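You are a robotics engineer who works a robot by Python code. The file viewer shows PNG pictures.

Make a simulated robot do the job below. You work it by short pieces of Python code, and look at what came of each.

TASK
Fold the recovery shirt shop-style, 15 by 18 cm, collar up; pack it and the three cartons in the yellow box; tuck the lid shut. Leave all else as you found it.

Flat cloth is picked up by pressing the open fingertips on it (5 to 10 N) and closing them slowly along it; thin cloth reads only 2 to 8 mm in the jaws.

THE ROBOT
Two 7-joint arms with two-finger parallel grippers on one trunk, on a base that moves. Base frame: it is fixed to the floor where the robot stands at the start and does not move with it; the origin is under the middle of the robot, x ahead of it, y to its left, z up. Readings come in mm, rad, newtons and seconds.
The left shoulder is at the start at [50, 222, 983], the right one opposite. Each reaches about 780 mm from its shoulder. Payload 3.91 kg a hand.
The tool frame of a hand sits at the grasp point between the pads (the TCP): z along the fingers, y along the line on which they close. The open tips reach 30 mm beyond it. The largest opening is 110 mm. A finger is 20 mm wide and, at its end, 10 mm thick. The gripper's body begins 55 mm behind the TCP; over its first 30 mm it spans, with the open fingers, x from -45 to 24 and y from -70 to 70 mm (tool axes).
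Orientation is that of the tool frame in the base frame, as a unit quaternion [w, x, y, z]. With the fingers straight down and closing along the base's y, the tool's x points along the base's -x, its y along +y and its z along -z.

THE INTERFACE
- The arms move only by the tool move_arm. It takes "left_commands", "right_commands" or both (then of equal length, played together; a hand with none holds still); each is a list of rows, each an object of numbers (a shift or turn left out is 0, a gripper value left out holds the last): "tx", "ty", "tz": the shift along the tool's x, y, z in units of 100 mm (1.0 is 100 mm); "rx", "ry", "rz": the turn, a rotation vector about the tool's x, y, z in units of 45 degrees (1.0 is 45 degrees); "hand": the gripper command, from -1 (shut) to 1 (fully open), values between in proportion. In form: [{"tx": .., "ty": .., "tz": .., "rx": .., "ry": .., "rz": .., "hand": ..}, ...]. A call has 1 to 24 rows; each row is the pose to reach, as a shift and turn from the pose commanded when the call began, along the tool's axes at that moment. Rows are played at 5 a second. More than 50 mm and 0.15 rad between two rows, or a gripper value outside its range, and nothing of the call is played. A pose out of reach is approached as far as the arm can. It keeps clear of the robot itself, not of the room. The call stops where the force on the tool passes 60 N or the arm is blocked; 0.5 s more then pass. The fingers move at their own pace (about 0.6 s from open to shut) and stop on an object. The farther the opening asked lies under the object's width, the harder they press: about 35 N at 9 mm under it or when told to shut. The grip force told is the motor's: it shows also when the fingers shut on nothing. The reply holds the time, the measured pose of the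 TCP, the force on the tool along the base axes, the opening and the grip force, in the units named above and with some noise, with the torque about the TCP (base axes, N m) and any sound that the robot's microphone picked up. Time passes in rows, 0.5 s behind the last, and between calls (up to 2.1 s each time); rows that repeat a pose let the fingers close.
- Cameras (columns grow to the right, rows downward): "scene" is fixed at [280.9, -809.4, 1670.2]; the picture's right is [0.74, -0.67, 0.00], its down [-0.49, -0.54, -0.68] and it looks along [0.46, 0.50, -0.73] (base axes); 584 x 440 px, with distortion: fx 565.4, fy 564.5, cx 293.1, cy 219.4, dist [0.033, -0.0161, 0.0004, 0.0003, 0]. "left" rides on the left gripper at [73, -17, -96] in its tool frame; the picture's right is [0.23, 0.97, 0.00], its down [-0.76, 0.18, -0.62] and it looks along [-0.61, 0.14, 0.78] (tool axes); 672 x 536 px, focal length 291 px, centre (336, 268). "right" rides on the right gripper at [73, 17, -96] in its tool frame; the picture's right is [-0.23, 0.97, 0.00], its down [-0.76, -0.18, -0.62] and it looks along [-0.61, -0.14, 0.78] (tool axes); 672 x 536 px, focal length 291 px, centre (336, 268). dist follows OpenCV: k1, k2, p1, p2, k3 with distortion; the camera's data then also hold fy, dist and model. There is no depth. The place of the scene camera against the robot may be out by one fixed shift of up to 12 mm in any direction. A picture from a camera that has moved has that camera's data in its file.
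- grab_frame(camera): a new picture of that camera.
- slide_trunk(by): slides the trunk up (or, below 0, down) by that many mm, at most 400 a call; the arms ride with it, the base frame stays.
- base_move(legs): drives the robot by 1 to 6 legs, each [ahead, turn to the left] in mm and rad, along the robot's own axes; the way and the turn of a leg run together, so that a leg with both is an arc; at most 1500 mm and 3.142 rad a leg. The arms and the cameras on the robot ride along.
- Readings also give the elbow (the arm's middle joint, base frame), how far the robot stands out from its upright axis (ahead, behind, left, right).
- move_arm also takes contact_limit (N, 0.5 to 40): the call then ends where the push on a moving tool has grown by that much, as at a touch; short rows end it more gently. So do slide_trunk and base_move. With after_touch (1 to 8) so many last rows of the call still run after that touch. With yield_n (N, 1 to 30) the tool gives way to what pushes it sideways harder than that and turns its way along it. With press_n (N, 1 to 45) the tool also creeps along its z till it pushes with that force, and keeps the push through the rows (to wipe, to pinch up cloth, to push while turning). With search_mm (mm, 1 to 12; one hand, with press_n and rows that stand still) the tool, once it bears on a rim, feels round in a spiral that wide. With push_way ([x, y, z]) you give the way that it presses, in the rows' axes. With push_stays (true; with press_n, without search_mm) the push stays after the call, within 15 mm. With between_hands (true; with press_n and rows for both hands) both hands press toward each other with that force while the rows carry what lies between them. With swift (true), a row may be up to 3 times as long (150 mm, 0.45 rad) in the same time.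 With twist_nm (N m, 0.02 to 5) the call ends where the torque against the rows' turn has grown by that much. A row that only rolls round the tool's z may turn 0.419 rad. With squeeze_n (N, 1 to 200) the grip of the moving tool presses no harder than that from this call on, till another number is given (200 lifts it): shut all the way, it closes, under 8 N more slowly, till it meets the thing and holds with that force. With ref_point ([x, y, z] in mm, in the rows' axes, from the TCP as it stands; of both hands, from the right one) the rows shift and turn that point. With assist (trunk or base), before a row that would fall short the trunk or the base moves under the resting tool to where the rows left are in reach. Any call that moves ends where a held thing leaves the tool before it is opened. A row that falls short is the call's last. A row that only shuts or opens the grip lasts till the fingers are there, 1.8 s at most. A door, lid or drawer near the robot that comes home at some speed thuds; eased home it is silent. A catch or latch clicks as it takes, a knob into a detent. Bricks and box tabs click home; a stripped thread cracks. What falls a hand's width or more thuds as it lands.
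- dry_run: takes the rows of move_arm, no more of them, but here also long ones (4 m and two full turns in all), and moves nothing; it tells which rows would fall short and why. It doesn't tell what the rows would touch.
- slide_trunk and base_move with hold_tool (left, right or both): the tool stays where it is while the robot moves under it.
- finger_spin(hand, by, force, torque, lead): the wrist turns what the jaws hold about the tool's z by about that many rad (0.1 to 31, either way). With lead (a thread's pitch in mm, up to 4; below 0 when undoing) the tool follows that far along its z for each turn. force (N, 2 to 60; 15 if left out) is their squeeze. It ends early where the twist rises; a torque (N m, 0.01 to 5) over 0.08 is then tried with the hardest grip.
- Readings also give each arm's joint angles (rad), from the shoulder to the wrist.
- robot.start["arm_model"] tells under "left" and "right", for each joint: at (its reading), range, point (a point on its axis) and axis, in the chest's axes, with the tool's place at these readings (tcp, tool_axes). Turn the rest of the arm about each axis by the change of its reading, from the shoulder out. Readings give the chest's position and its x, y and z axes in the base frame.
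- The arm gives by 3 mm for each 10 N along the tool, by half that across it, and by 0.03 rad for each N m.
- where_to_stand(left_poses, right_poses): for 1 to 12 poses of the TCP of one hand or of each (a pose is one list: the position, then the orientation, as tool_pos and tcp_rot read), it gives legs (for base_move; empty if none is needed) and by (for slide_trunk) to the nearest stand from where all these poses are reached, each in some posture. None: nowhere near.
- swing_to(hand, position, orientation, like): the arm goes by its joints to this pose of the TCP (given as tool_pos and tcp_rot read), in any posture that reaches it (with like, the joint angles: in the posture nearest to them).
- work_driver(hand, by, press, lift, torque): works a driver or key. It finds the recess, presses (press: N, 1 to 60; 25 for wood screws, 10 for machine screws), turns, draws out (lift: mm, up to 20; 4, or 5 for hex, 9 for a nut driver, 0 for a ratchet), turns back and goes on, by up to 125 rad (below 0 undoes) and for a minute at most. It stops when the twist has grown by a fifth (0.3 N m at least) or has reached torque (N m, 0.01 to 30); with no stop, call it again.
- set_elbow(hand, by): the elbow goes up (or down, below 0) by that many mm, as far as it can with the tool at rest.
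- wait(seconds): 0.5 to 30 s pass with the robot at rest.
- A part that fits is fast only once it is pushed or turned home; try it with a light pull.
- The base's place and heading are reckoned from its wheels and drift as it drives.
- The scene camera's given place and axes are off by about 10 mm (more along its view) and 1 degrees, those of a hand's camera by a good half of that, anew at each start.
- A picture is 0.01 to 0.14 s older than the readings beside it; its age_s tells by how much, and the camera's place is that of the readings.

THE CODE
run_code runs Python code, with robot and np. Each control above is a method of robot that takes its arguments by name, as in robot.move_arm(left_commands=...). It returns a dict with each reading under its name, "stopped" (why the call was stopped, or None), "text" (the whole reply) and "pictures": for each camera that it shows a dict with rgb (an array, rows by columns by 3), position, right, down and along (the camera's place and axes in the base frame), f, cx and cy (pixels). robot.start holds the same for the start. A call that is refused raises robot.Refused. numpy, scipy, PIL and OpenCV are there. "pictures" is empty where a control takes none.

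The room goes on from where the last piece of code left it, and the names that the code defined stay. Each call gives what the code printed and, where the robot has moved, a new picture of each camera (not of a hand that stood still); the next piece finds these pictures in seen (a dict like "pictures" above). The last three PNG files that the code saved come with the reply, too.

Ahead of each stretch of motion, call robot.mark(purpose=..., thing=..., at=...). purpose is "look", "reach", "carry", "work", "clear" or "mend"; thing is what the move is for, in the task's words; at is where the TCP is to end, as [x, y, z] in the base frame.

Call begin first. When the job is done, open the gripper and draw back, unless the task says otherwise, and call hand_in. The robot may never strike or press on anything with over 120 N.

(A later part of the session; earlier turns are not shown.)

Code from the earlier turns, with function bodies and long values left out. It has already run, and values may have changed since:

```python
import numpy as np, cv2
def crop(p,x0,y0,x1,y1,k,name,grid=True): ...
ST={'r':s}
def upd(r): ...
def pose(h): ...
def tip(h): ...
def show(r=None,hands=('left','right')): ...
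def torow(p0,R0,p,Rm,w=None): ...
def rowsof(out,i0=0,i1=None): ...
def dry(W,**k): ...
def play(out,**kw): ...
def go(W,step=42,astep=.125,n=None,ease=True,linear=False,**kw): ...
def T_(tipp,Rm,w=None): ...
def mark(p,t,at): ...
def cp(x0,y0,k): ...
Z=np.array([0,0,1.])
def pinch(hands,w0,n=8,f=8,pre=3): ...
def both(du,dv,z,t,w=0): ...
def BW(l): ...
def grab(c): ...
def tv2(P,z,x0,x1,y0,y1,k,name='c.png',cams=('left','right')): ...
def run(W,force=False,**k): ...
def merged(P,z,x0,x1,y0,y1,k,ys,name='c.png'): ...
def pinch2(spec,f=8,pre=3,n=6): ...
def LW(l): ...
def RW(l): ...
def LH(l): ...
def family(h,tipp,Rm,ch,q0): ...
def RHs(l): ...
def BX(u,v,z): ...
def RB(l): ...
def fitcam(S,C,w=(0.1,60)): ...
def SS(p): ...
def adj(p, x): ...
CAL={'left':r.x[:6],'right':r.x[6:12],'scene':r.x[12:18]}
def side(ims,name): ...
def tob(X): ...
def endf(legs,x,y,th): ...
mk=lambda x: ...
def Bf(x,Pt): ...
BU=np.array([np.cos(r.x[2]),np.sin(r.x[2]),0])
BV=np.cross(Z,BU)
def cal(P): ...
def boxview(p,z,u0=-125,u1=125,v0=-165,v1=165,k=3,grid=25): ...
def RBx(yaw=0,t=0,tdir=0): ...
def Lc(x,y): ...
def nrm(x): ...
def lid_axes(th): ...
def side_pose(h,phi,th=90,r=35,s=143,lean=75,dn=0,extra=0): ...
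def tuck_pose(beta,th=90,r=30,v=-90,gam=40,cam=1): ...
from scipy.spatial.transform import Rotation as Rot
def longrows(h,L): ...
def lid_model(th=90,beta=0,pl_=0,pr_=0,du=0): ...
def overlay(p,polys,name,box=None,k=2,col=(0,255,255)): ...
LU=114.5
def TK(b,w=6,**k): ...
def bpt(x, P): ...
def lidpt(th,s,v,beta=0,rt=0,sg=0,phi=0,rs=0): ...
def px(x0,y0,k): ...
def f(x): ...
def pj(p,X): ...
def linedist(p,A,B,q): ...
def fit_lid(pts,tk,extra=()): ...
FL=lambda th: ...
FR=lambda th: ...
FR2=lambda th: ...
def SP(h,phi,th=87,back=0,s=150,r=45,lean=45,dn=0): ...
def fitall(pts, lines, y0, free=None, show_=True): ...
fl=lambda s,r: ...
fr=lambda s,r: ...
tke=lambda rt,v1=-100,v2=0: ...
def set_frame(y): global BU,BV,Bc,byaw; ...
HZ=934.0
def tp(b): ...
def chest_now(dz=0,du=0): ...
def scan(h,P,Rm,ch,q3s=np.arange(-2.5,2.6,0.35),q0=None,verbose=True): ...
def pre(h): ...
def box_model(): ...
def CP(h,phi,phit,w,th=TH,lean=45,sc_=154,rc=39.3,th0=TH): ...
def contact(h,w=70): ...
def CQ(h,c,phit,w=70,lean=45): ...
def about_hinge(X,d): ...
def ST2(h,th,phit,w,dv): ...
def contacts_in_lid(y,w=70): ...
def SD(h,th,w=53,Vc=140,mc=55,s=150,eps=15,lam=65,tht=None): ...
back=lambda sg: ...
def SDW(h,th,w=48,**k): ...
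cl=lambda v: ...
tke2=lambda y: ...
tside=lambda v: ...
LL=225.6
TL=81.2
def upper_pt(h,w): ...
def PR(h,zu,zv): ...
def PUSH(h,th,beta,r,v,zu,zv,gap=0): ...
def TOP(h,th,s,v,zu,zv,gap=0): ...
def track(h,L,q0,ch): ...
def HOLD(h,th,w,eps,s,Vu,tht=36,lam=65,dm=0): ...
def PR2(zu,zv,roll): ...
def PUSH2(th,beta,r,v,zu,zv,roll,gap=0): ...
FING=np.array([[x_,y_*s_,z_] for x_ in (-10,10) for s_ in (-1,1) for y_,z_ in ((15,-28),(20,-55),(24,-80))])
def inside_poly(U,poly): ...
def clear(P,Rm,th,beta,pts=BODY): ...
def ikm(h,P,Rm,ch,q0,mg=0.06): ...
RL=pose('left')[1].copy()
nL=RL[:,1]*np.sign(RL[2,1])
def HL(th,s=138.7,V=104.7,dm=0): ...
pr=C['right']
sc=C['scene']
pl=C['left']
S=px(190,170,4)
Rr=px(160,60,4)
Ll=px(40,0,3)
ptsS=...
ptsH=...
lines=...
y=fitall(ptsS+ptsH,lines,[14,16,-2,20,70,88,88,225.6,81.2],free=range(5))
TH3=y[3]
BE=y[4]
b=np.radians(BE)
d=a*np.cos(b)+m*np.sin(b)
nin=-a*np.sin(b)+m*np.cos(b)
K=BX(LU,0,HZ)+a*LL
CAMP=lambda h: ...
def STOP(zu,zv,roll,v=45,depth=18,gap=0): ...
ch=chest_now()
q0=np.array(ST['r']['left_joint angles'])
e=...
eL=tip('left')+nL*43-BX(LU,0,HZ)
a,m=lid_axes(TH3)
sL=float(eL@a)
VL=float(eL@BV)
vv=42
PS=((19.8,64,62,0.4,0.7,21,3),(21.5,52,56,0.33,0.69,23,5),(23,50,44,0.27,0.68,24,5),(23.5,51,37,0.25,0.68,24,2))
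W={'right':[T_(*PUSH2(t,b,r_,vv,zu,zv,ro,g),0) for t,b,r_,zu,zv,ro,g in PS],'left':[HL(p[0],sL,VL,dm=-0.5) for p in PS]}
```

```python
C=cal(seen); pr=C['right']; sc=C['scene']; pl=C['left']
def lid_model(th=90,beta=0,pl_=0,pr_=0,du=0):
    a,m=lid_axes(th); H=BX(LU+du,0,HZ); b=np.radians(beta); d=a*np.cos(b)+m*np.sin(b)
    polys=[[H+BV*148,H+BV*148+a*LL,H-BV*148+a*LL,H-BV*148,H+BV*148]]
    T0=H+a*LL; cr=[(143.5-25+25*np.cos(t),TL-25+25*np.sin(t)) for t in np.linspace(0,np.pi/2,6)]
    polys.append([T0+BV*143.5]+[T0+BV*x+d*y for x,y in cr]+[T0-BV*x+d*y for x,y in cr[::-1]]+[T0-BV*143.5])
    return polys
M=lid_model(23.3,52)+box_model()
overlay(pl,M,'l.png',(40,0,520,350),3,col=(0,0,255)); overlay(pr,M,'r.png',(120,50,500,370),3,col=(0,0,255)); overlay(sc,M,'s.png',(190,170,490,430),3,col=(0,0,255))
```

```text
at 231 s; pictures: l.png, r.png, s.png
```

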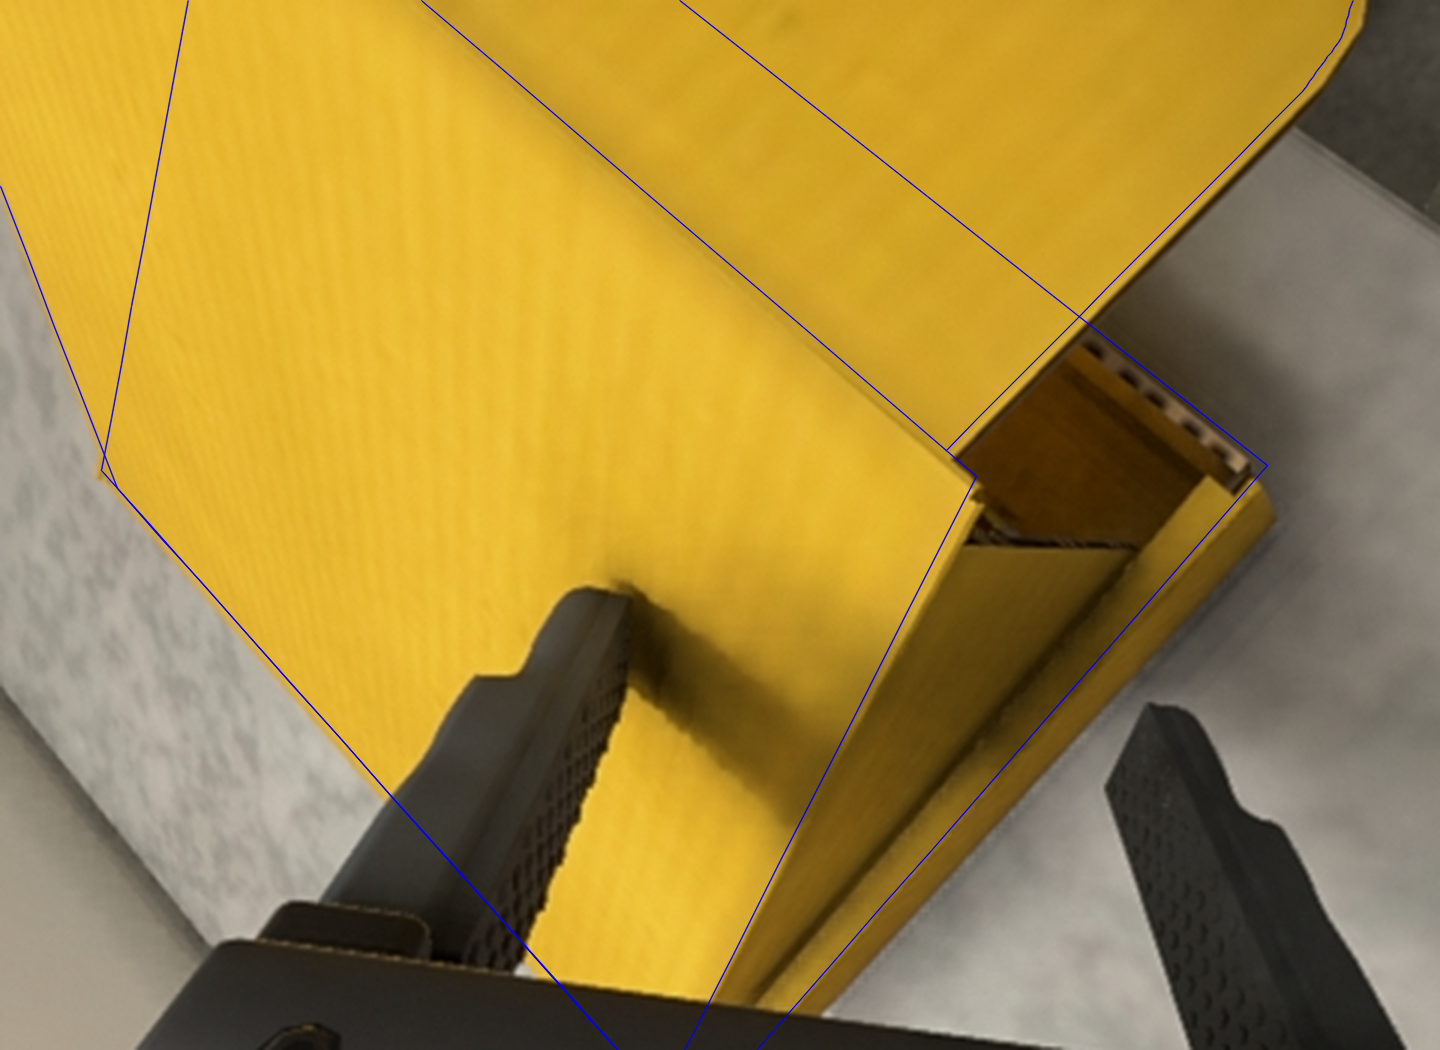

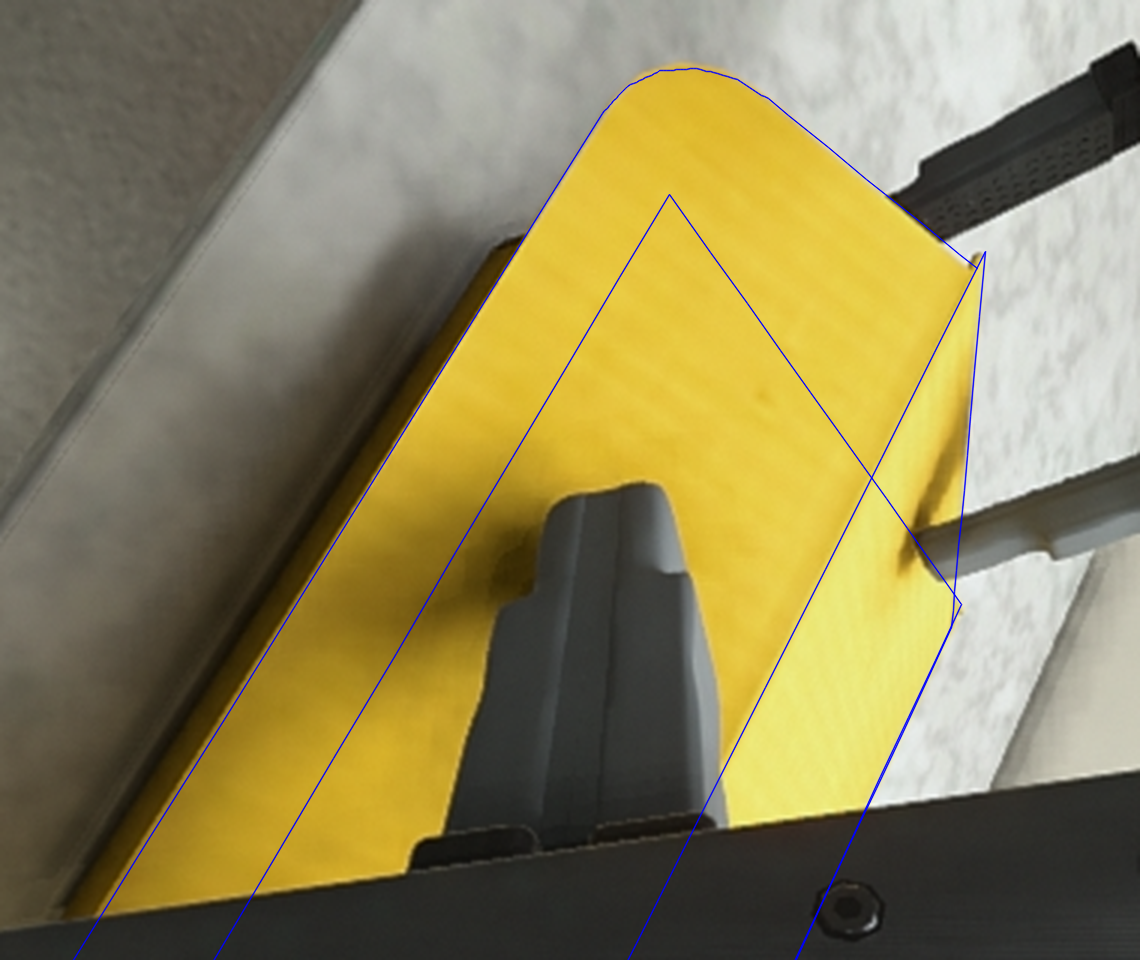

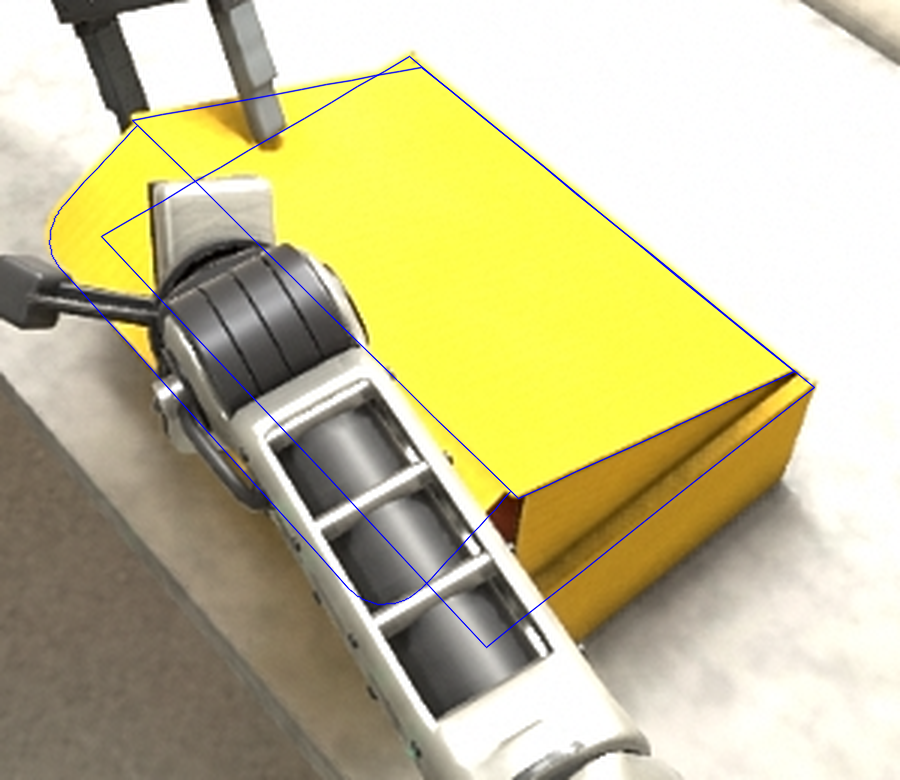

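```python
mark('reach','yellow box: brace its back wall',STOP(0.2,0.2,-10)[0])
upd(robot.base_move(legs=[[40,0]],hold_tool='right')); show()
print(tob(tip('left')),tob(tip('right')),tob(ST['r']['chest position']))
ch=chest_now(); q0=np.array(ST['r']['left_joint angles'])
for zu,zv,ro in ((0.2,0.2,-10),(0.15,0.25,-10),(0.2,0.3,-15)):
    P,Rm=STOP(zu,zv,ro); P2,_=STOP(zu,zv,ro,gap=10); q,e=ikm('left',P2+Z*30,Rm,ch,q0,0.08)
    print(zu,zv,ro,round(clear(P,Rm,27,90)),round(clear(P,Rm,27,90,CAMP('left'))),round(e),np.round(q,2),tob(P))
```

```text
t 232.7 stopped None base [249.1, -425.8, -0.078] chest z 1006.5
left tcp [730.2, -297.5, 1004.5] tip [ 726.  -314.6  980.2] z [-0.14 -0.57 -0.81] F [-0.8, 0.4, 0.1] open 86.0 grip 0.1 elbow [539.7, -20.8, 1063.3] q [1.831, 0.808, -1.463, 1.428, -0.885, 1.562, -2.075]
right tcp [585.9, -416.6, 1035.5] tip [ 595.3 -396.9 1014.9] z [ 0.31  0.66 -0.69] F [0.5, 0.1, 0.8] open 0.2 grip 4.3 elbow [448.0, -818.4, 1183.3] q [-0.791, 2.525, 1.368, 2.15, -1.162, 0.688, -1.033]
[ -8.2 143.  980.2] [-130.9   49.1 1014.9] [-476.2  -10.1 1006.5]
0.2 0.2 -10 23 15 0 [ 1.89  0.1  -1.69  0.71 -1.24  1.48 -2.35] [131.1  40.8 917. ]
0.15 0.25 -10 23 21 0 [ 1.88  0.08 -1.67  0.62 -1.19  1.51 -2.4 ] [130.1  39.8 917. ]
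0.2 0.3 -15 13 18 0 [ 1.87  0.16 -1.65  0.77 -1.2   1.42 -2.25] [131.6  38.4 917. ]
at 233 s; pictures: scene, left
```

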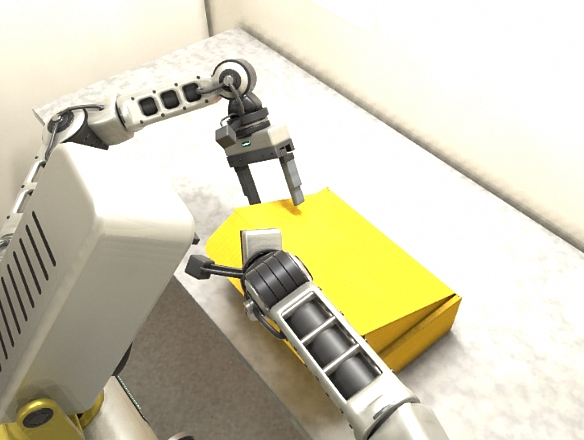

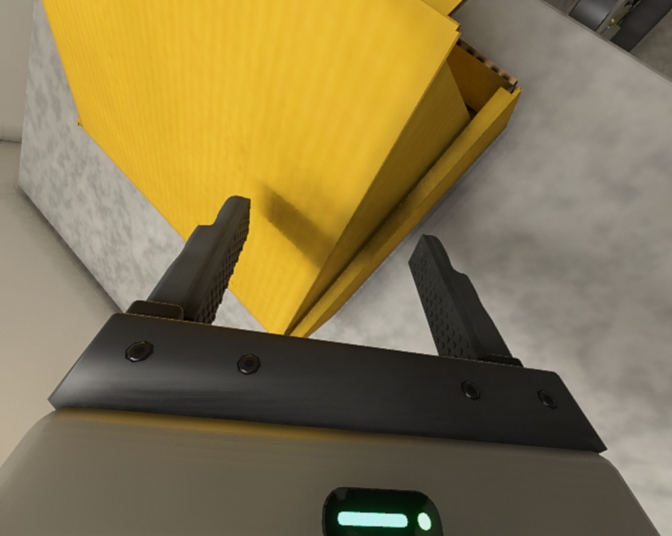

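```python
Ps,Rs=STOP(0.17,0.2,0,v=46,depth=20,gap=1.5)
print(tob(Ps),round(clear(Ps,Rs,25,90)),round(clear(Ps,Rs,25,90,CAMP('left'))))
W={'left':[T_(BX(28,146,1008),PR('left',0.02,0.48),70),T_(BX(92,100,1000),PR('left',0.14,0.3),48),T_(Ps+BU*9+Z*45,Rs,44),T_(Ps+BU*7+Z*8,Rs,44),T_(Ps,Rs,44)]}
run(W,step=30)
```

```text
[131.6  41.4 915. ] 32 19
rows 12 every row is in reach
t 235.5 stopped None base [243.1, -423.5, -0.076] chest z 1007.4
left tcp [851.5, -420.0, 944.1] tip [ 856.1 -426.4  915.2] z [ 0.15 -0.21 -0.96] F [1.6, -0.6, 1.0] open 43.9 grip 0.1 elbow [599.2, -202.1, 1075.0] q [1.808, 0.159, -1.593, 0.822, -1.354, 1.48, -2.466]
right tcp [585.4, -416.9, 1035.8] tip [ 594.7 -397.2 1015.1] z [ 0.31  0.66 -0.69] F [-0.5, -0.7, -0.6] open 0.2 grip 3.6 elbow [448.0, -818.4, 1183.3] q [-0.792, 2.525, 1.37, 2.15, -1.161, 0.689, -1.037]
>> left joints allow a turn about the tool's z of: [0.524, -5.585]
at 235 s; pictures: scene, left
```

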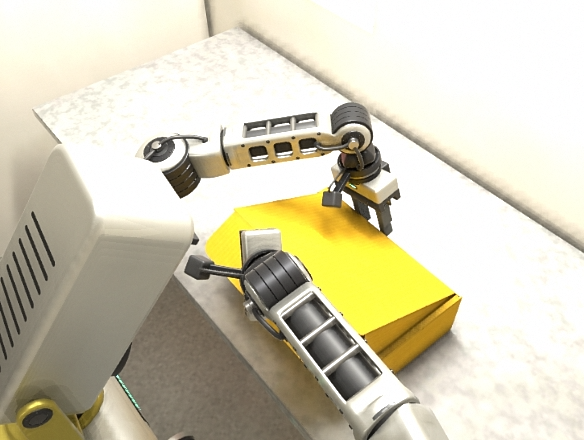

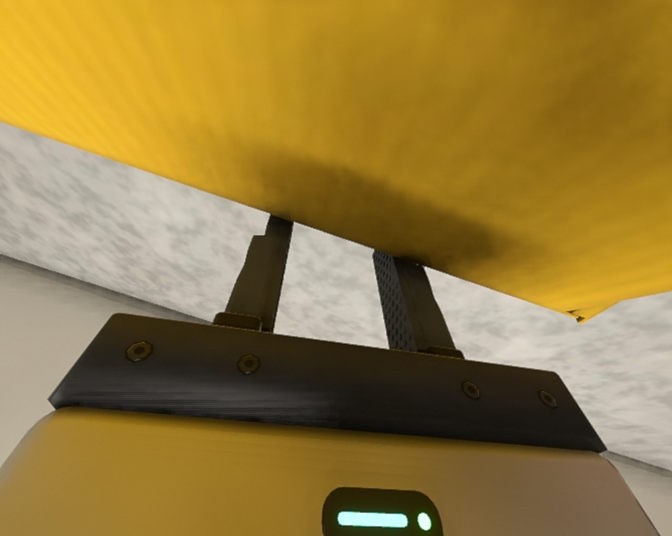

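```python
def tuck_axes(th,be):
    a,m=lid_axes(th); b=np.radians(be); return BX(LU,0,HZ)+a*LL, a*np.cos(b)+m*np.sin(b), -a*np.sin(b)+m*np.cos(b)
def supp(Rm,nin): return np.array([8*np.tanh(6*Rm[:,0]@nin),7*np.tanh(6*Rm[:,1]@nin),0])
def roll_path(keys,r0,v,nsub=6):
    out=[]; r=r0; prev=None; keys=np.array(keys,float)
    for i in range(len(keys)):
        for t in (np.linspace(0,1,nsub+1)[1:] if i else [1]):
            k=keys[i] if i==0 else keys[i-1]+(keys[i]-keys[i-1])*t
            K,d,nin=tuck_axes(k[0],k[1]); Rm=PR2(*k[2:5]); p=supp(Rm,nin)
            if prev is not None: dd=Rm@(p-prev); r+=dd@d; v+=dd@BV
            prev=p
        out.append((K+BV*v+d*r-nin*(1.5+k[5])-Rm@p,Rm,r,v))
    return out
K,d,nin=tuck_axes(23.6,51); Rm=pose('right')[1]; e=tip('right')+Rm@supp(Rm,nin)-K; print('now r,n,v',np.round([e@d,e@nin,e@BV],1),supp(Rm,nin))
keys=[(23.7,52,0.26,0.68,24,0),(23.8,64,0.31,0.68,23,0),(24,76,0.36,0.68,22,0),(24.2,88,0.41,0.68,21,-0.4),(24.3,98,0.45,0.68,20,-0.8),(24.3,106,0.47,0.68,20,-1.2)]
RP=roll_path(keys,float(e@d),float(e@BV))
print([(tob(P).tolist(),round(r_,1),round(clear(P,Rm,k[0],k[1])),round(clear(P,Rm,k[0],k[1],FING))) for (P,Rm,r_,v_),k in zip(RP,keys)])
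W={'right':[T_(P,Rm,0) for P,Rm,_,_ in RP]}
dry(W,step=7,astep=0.06)
```

```text
now r,n,v [38.  -2.6 41.2] [-7.96782029 -6.93959949  0.        ]
[([-130.5, 48.8, 1013.9], 38.0, 16, 17), ([-126.2, 48.8, 1007.4], np.float64(37.8), 18, 17), ([-120.5, 48.9, 1002.3], np.float64(37.0), 20, 17), ([-113.4, 49.0, 998.3], np.float64(34.1), 23, 17), ([-107.7, 49.1, 996.2], np.float64(29.9), 23, 15), ([-103.7, 49.3, 995.2], np.float64(27.3), 21, 12)]
rows 6 every row is in reach
at 236 s; pictures: scene
```

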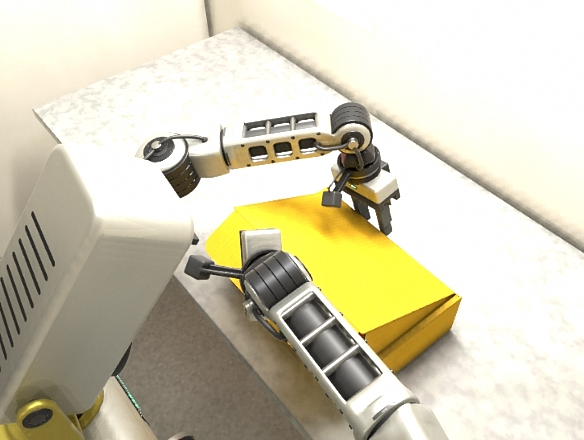

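```python
keys[0]=(23.7,51,0.26,0.68,24,0.5)
RP=roll_path(keys,46,float(e@BV))
print([round(r_,1) for _,_,r_,_ in RP])
mark('work','tuck flap: push it in over the front wall',RP[-1][0])
run({'right':[T_(P,Rm,0) for P,Rm,_,_ in RP]},step=5,astep=0.06)
print(ST['r']['left_moment'],ST['r']['right_moment'],tob(tip('left')),tob(tip('right')),tob(RP[-1][0]))
```

```text
[46, np.float64(45.8), np.float64(45.1), np.float64(42.1), np.float64(37.9), np.float64(35.3)]
rows 11 every row is in reach
t 238.0 stopped None base [243.1, -423.5, -0.076] chest z 1007.0
left tcp [851.4, -419.5, 944.0] tip [ 855.9 -425.8  915. ] z [ 0.15 -0.21 -0.97] F [4.8, 0.1, 2.3] open 44.1 grip 0.1 elbow [602.5, -202.9, 1076.5] q [1.808, 0.157, -1.593, 0.819, -1.354, 1.484, -2.471]
right tcp [601.2, -418.2, 1004.2] tip [ 617.  -399.1  987.4] z [ 0.53  0.64 -0.56] F [-6.7, -0.1, 2.0] open 0.2 grip 4.0 elbow [446.1, -814.5, 1191.6] q [-0.749, 2.56, 1.211, 2.32, -1.915, 0.565, -0.389]
>> right joints allow a turn about the tool's z of: [3.491, -2.618]
[0.08, 0.0, -0.1] [0.02, 0.04, 0.07] [131.3  44.  915. ] [-109.1   49.   987.4] [-104.8   49.3  987.2]
at 238 s; pictures: scene, right
```

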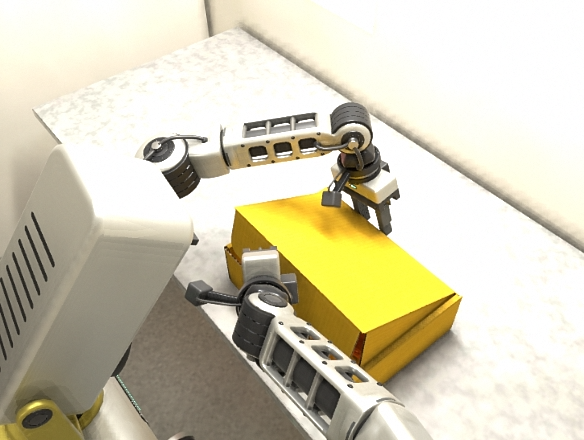

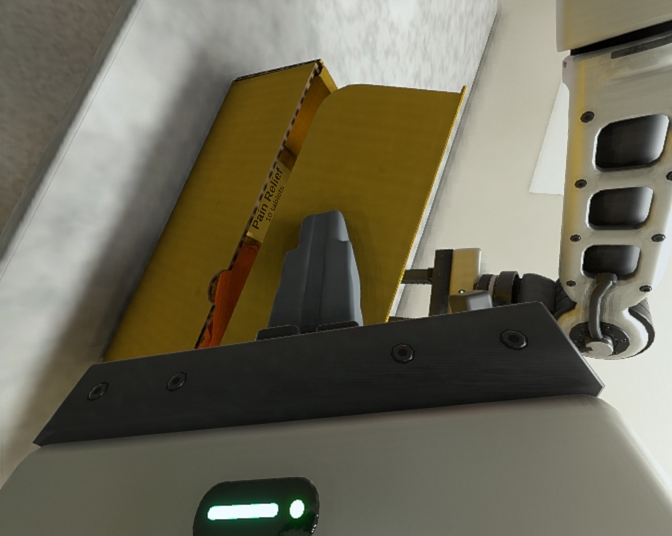

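```python
C=cal(seen); pr=C['right']; sc=C['scene']
crop(sc,200,170,480,400,4,'s.png')
crop(pr,90,40,490,370,4,'r.png')
```

```text
at 238 s; pictures: s.png, r.png
```

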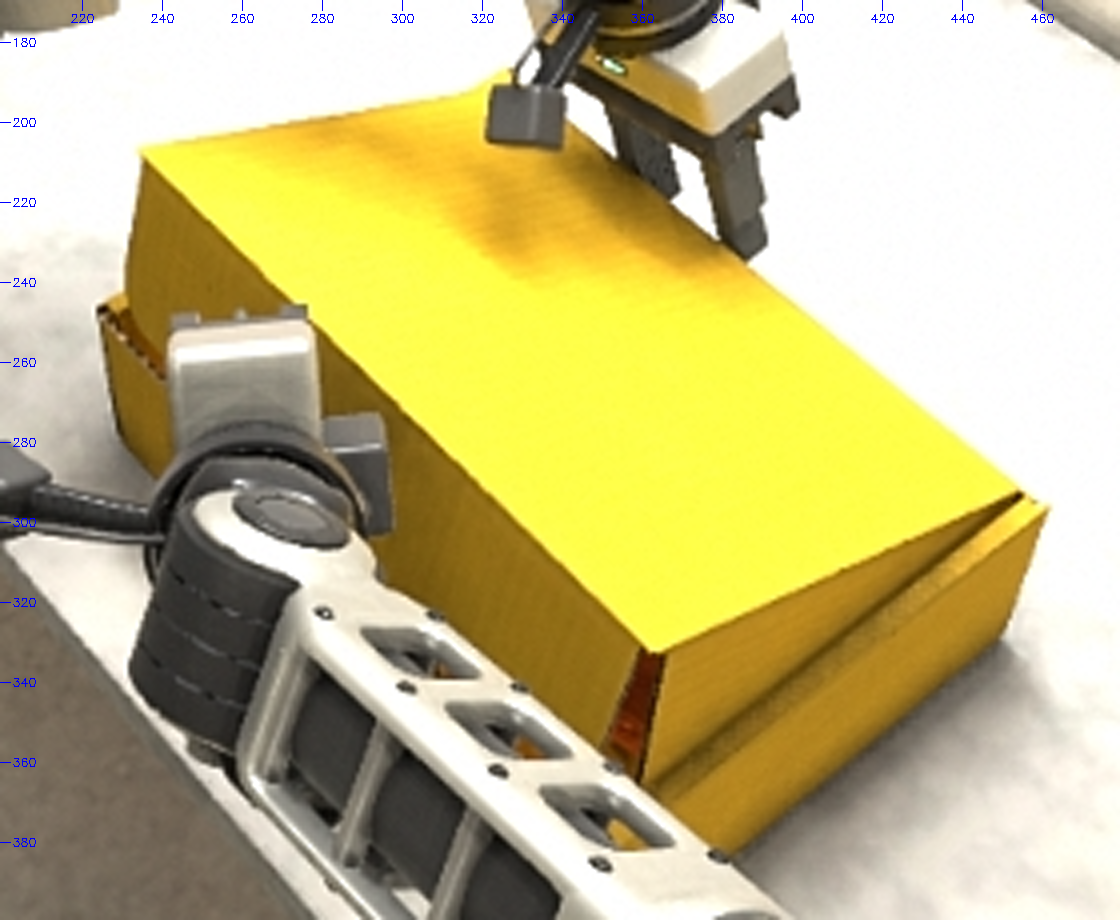

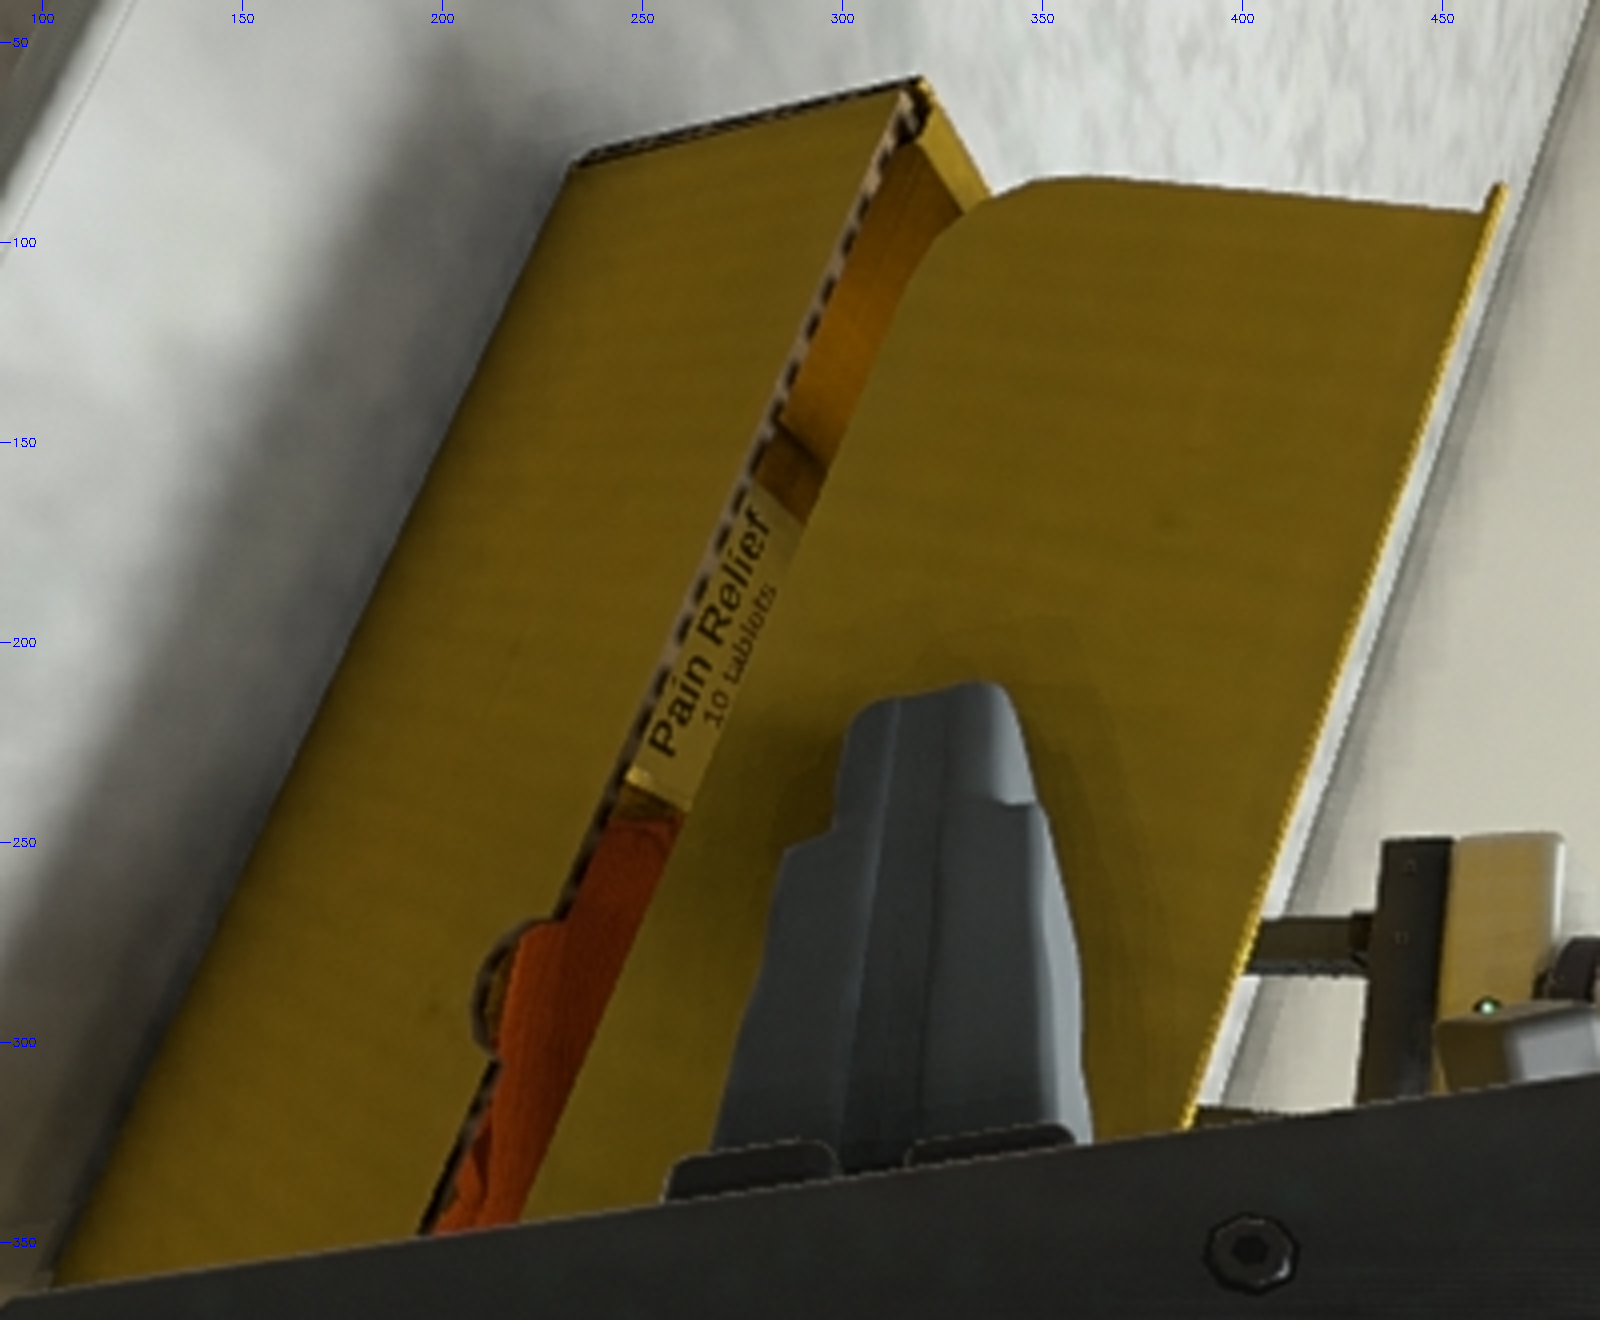

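```python
S=px(200,170,4); Rr=px(90,40,4)
fwall=((-114.3,-50,933),(-114.3,140,933)); fbot=((-115.5,-50,841),(-115.5,140,841)); kline=lambda y:(lidpt(y[3],y[7],-50),lidpt(y[3],y[7],140))
ptsS=[(sc,S(648,652),cl(-148)),(sc,S(139,152),cl(148)),(sc,S(97,311),(-115.5,160.5,933)),(sc,S(1050,508),(115.5,-160.5,933)),(sc,S(1003,640),(115.5,-160.5,841)),(sc,S(119,437),(-115.5,160.5,841))]
ptsH=[(pr,Rr(1501,186),cl(148)),(pr,Rr(571,165),(-115.5,160.5,841)),(pr,Rr(922,76),(-115.5,160.5,933))]
lines=[(pr,Rr(890,310),tke2),(pr,Rr(522,1220),tke2),(pr,Rr(1100,177),tside(143.5)),(pr,Rr(1470,212),tside(143.5)),(pr,Rr(870,178),fwall),(pr,Rr(426,1230),fwall),(pr,Rr(1185,1125),kline),(pr,Rr(50,1285),fbot),(sc,S(608,740),tside(-143.5)),(sc,S(125,280),tside(143.5))]
y=fitall(ptsS+ptsH,lines,[14,10,0,24,100,88,88,225.6,81.2],free=range(5))
y2=fitall(ptsH,lines[:-2],[14,10,0,24,100,88,88,225.6,81.2],free=range(5))
for yy in (y,y2): print('tuck tip',np.round(lidpt(yy[3],LL,0,yy[4],TL),1),'K',np.round(lidpt(yy[3],LL,0),1))
```

```text
du dv yaw th beta phiL phiR [15.4, 11.0, -0.5, 24.0, 98.5, 88.0, 88.0, 225.6, 81.2] 
 [2.0, 0.9, 0.8, -0.0, 0.4, 0.3, -0.6, 1.6, 0.1, 0.2, 0.1, 1.2, -0.0, 0.1, 0.4, -4.2, -1.7, -1.1, -0.9, 0.3, -0.8, 0.1, -1.7, -2.4, 0.2, 0.2, 0.2, 0.6]
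du dv yaw th beta phiL phiR [15.1, 10.4, -0.5, 24.0, 98.6, 88.0, 88.0, 225.6, 81.2] 
 [-0.2, 0.6, -0.2, -3.9, -2.3, -0.8, -0.8, 0.3, -0.3, 0.6, -1.2, -1.9, 0.2, 0.6]
tuck tip [-113.3    0.   947.5] K [ -91.6    0.  1025.7]
tuck tip [-113.1    0.   947.6] K [ -91.5    0.  1025.9]
at 238 s; pictures: none, as the robot has not moved
```

```python
set_frame(y2); YB=y2.copy()
K,d,nin=tuck_axes(24,98.6); Rm0=pose('right')[1]; p0=supp(Rm0,nin); c0=tip('right')+Rm0@p0; e=c0-K; print('r,n,v',np.round([e@d,e@nin,e@BV],1))
r0=float(e@d); n0=float(e@nin); v0_=float(e@BV)
W=[]
for th,be,zv in ((24,103,0.685),(23.6,106.5,0.69),(21.3,107,0.70),(18.5,105.5,0.71),(16,102.5,0.715)):
    K,d,nin=tuck_axes(th,be); Rm=Rm0@(PR2(0.47,0.68,20).T@PR2(0.47,zv,20))
    c=K+BV*v0_+d*r0+nin*n0; W.append(T_(c-Rm@p0,Rm,0)); print(tob(c-Rm@p0),round(clear(c-Rm@p0,Rm,th,be)),end='; ')
mark('work','tuck flap: tuck it inside the front wall',c)
run({'right':W},step=4.5,astep=0.06)
print(ST['r']['left_moment'],ST['r']['right_moment'],tob(tip('left')),tob(tip('right')))
```

```text
r,n,v [37.8 -1.5 45.9]
[-107.8   49.   986.6] 20; [-105.9   49.1  984.7] 17; [-107.5   49.1  976.1] 15; [-110.4   49.1  965.7] 14; [-113.6   49.2  956.4] 14; rows 10 every row is in reach
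t 240.4 stopped None base [243.1, -423.4, -0.076] chest z 1007.0
left tcp [851.5, -419.5, 943.8] tip [ 856.1 -425.9  914.8] z [ 0.15 -0.21 -0.97] F [4.2, -0.2, 2.6] open 44.1 grip 0.2 elbow [602.5, -202.9, 1076.5] q [1.808, 0.157, -1.593, 0.817, -1.354, 1.484, -2.471]
right tcp [598.3, -419.5, 972.1] tip [ 614.2 -399.3  956.6] z [ 0.53  0.67 -0.52] F [-5.8, 1.8, 1.7] open 0.2 grip 4.0 elbow [476.6, -818.8, 1153.2] q [-0.923, 2.529, 1.23, 2.393, -2.246, 0.618, -0.183]
>> right joints allow a turn about the tool's z of: [3.316, -2.793]
[0.09, 0.0, -0.13] [0.06, 0.0, 0.14] [129.9  44.3 914.8] [-113.4   48.5  956.6]
at 240 s; pictures: scene, right
```

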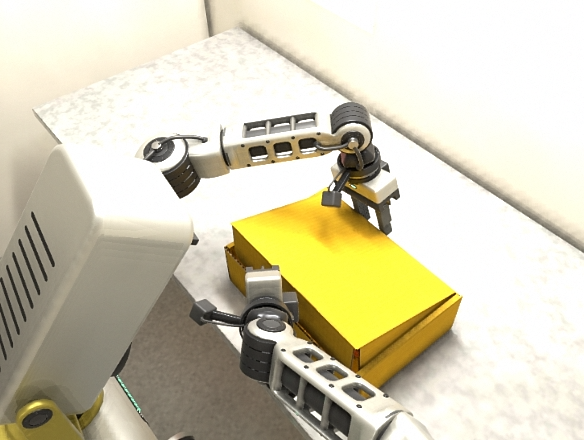

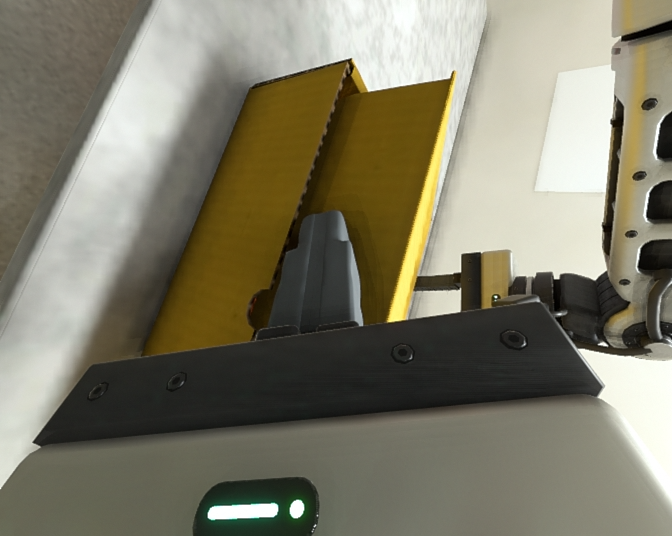

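```python
Rr0=pose('right')[1]; tr0=tip('right'); Rp=RBx(0)
mark('reach','lid: press it home',BX(-80,0,1035))
Rq=[(tr0-BU*14+Z*3,Rr0),(BX(-142,10,985),PR2(0.42,0.7,20)),(BX(-140,-90,1015),PR2(0.36,0.68,15)),(BX(-125,-190,1035),PR2(0.3,0.62,8)),(BX(-115,-235,1045),PR2(0.28,0.58,5))]
print([round(clear(P,Rm,17,102)) for P,Rm in Rq])
tl0=tip('left'); Rl0=pose('left')[1]
Lq=[(tl0+BU*2+Z*12,Rl0),(tl0+Z*48,Rl0),(BX(70,32,1005),RBx(0,7,-45)),(BX(-35,10,1022),RBx(0,2,-45)),(BX(-79,0,1004),Rp)]
run({'left':[T_(P,Rm,w) for (P,Rm),w in zip(Lq,(44,44,54,66,70))],'right':[T_(P,Rm,w) for (P,Rm),w in zip(Rq,(0,0,20,50,70))]})
```

```text
[28, 48, 49, 58, 73]
rows 9 every row is in reach
t 243.2 stopped None base [243.1, -423.5, -0.076] chest z 1006.2
left tcp [642.4, -453.4, 1034.7] tip [ 642.3 -453.6 1004.7] z [-0.   -0.01 -1.  ] F [0.8, 0.2, 0.1] open 70.1 grip 0.1 elbow [568.3, -183.4, 1157.3] q [2.098, 0.215, -1.529, 1.44, -1.066, 1.773, -1.859]
right tcp [579.2, -696.4, 1067.5] tip [ 589.3 -679.9 1044.6] z [ 0.34  0.55 -0.76] F [0.7, 0.0, 0.2] open 70.5 grip 0.0 elbow [304.2, -939.5, 1069.3] q [-0.564, 1.782, 1.222, 2.007, -0.853, 1.391, -2.162]
>> left joints allow a turn about the tool's z of: [1.222, -5.411]
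>> right joints allow a turn about the tool's z of: [5.236, -0.873]
at 243 s; pictures: scene, right, left
```

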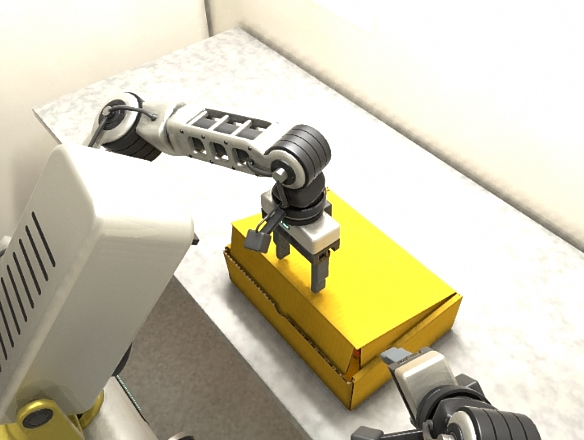

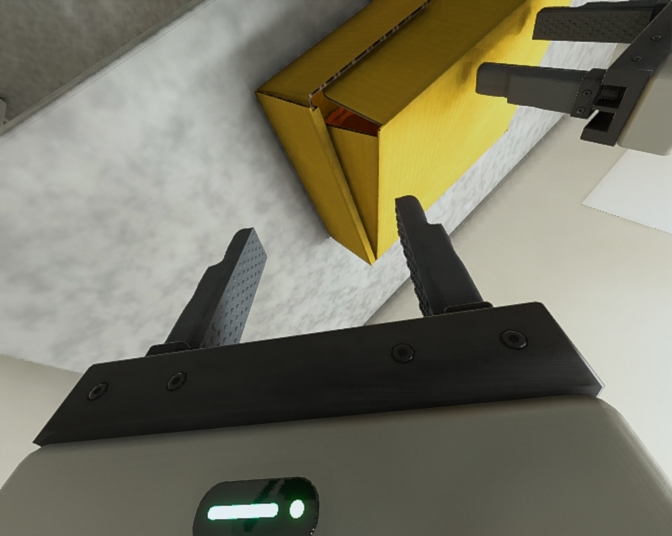

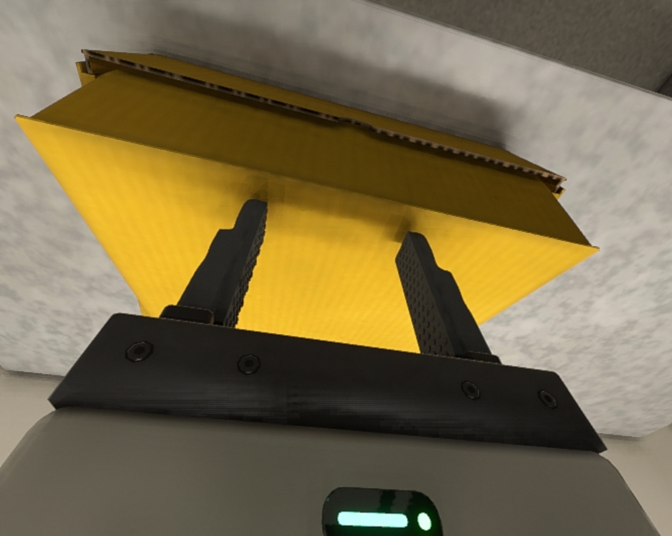

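```python
mark('work','lid: press it home',BX(-88,0,962))
W={'left':[T_(BX(u_,0,z_),Rp,70) for u_,z_ in ((-80,992),(-84,972),(-87,952),(-88,932.5))]}
run(W,step=9,contact_limit=18)
print(tob(tip('left')), ST['r']['text'][:600])
```

```text
rows 10 every row is in reach
t 246.6 stopped None base [243.1, -423.5, -0.076] chest z 1006.2
left tcp [635.9, -450.4, 963.0] tip [ 635.8 -450.3  933. ] z [-0.  0. -1.] F [0.1, 1.1, 2.5] open 70.0 grip 0.0 elbow [583.9, -170.5, 1121.5] q [1.988, 0.264, -1.585, 1.625, -1.162, 1.646, -1.785]
right tcp [579.2, -696.3, 1067.5] tip [ 589.3 -679.8 1044.6] z [ 0.34  0.55 -0.76] F [0.0, -0.9, 0.4] open 70.5 grip 0.0 elbow [304.2, -939.5, 1069.3] q [-0.565, 1.782, 1.222, 2.007, -0.853, 1.391, -2.162]
>> left joints allow a turn about the tool's z of: [1.222, -5.411]
[-8.71e+01 -3.00e-01  9.33e+02] t: 246.6
left_tool_pos: [635.9, -450.4, 963.0]
left_tcp_rot: [-0.001, 0.046, 0.999, 0.001]
left_contact_force: [0.1, 1.1, 2.5]
left_moment: [-0.04, -0.03, 0.02]
left_opening: 70.0
left_grip_force: 0.0
left_joint angles: [1.988, 0.264, -1.585, 1.625, -1.162, 1.646, -1.785]
left_elbow: [583.9, -170.5, 1121.5]
right_tool_pos: [579.2, -696.3, 1067.5]
right_tcp_rot: [0.136, 0.133, 0.93, 0.315]
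right_contact_force: [0.0, -0.9, 0.4]
right_moment: [-0.01, -0.01, 0.02]
right_opening: 70.5
right_grip_force: 0.0
right_joint angles: [-0.565, 1.782, 1.222, 2.007, -0.853, 1.391, -2.162]
right_elbow: [304.2,
at 247 s; pictures: scene, left
```

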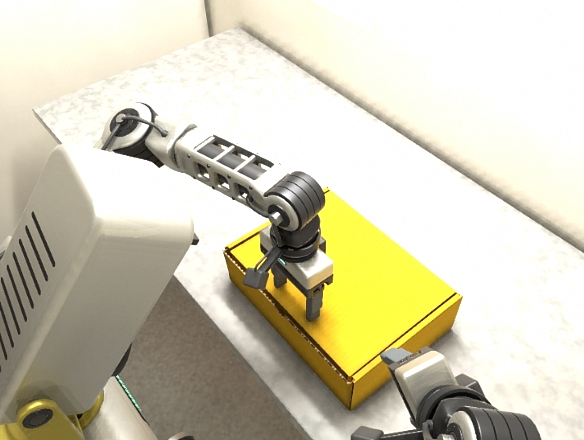

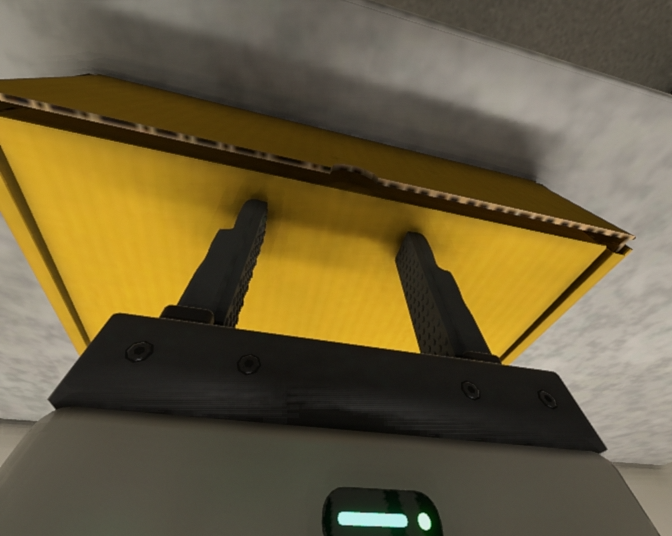

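```python
r=upd(robot.move_arm(left_commands=[{'tz':0.02},{'tz':0.04},{'tz':0.055}],contact_limit=6))
show(hands=('left',)); print(tob(tip('left'))); print([l for l in r['text'].split('\n') if 'sound' in l.lower() or 'click' in l.lower()])
pr=adj(grab('right'),CAL['right']); crop(pr,220,0,620,300,3,'r.png')
```

```text
t 247.4 stopped None base [243.1, -423.4, -0.076] chest z 1006.3
left tcp [636.4, -451.2, 958.3] tip [ 636.4 -451.2  928.3] z [ 0.  0. -1.] F [-0.1, 1.2, 5.3] open 69.8 grip 0.1 elbow [584.7, -167.6, 1122.6] q [1.979, 0.267, -1.588, 1.634, -1.171, 1.635, -1.782]
>> left joints allow a turn about the tool's z of: [1.222, -5.411]
[-86.5  -1.1 928.3]
[]
at 247 s; pictures: scene, left, r.png
```

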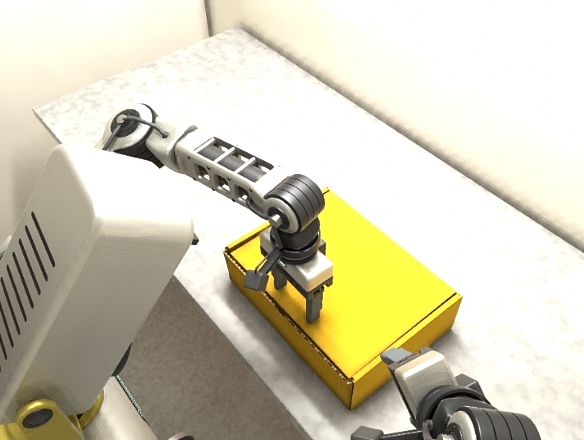

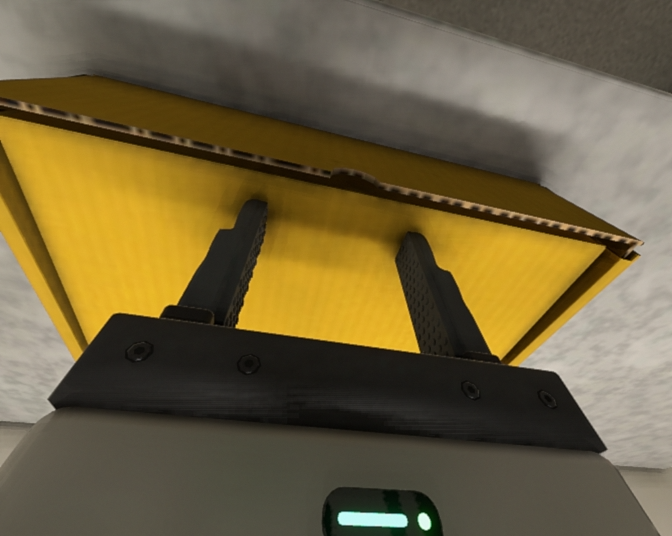

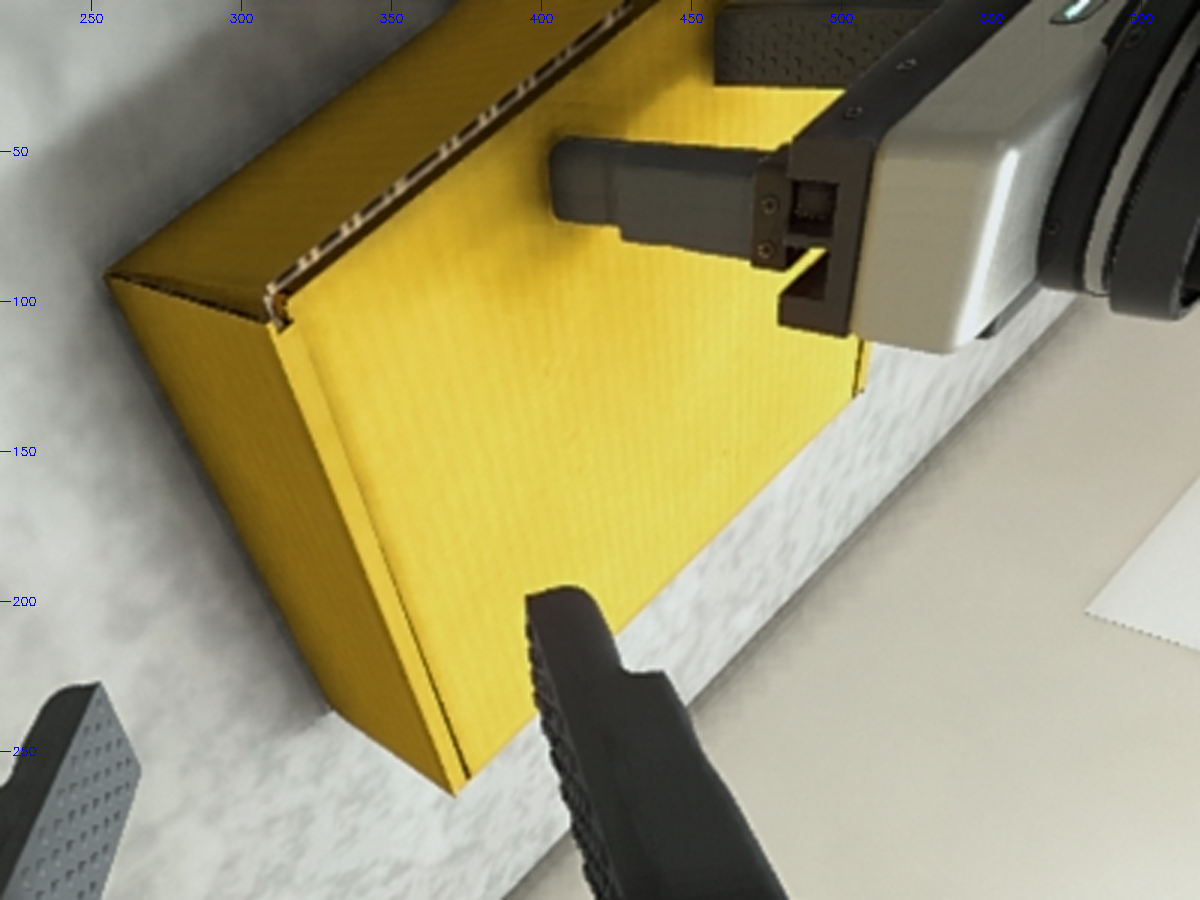

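```python
mark('clear','yellow box',BX(-115,225,1075))
tr0=tip('right'); Rr0=pose('right')[1]
W={'left':[T_(BX(-87,2,965),Rp,76),T_(BX(-95,70,1020),RBx(0,10,-90),95),T_(BX(-115,215,1050),RBx(0,28,-75),110)],
   'right':[T_(tr0,Rr0,80),T_(tr0,Rr0,95),T_(tr0,Rr0,110)]}
run(W)
```

```text
rows 9 every row is in reach
t 249.7 stopped None base [243.1, -423.5, -0.076] chest z 1006.2
left tcp [626.9, -219.9, 1075.4] tip [ 629.2 -233.7 1048.8] z [ 0.08 -0.46 -0.89] F [0.1, 0.3, -0.8] open 109.9 grip 0.1 elbow [456.3, 47.5, 1075.6] q [2.037, 1.133, -1.304, 1.826, -0.929, 1.724, -2.229]
right tcp [579.5, -696.6, 1067.3] tip [ 589.6 -680.1 1044.4] z [ 0.34  0.55 -0.76] F [-0.3, -0.3, 1.3] open 110.0 grip 0.1 elbow [304.2, -937.2, 1070.6] q [-0.565, 1.78, 1.22, 2.007, -0.852, 1.388, -2.164]
>> left joints allow a turn about the tool's z of: [0.873, -5.411]
>> right joints allow a turn about the tool's z of: [5.236, -0.873]
at 250 s; pictures: scene, right, left
```

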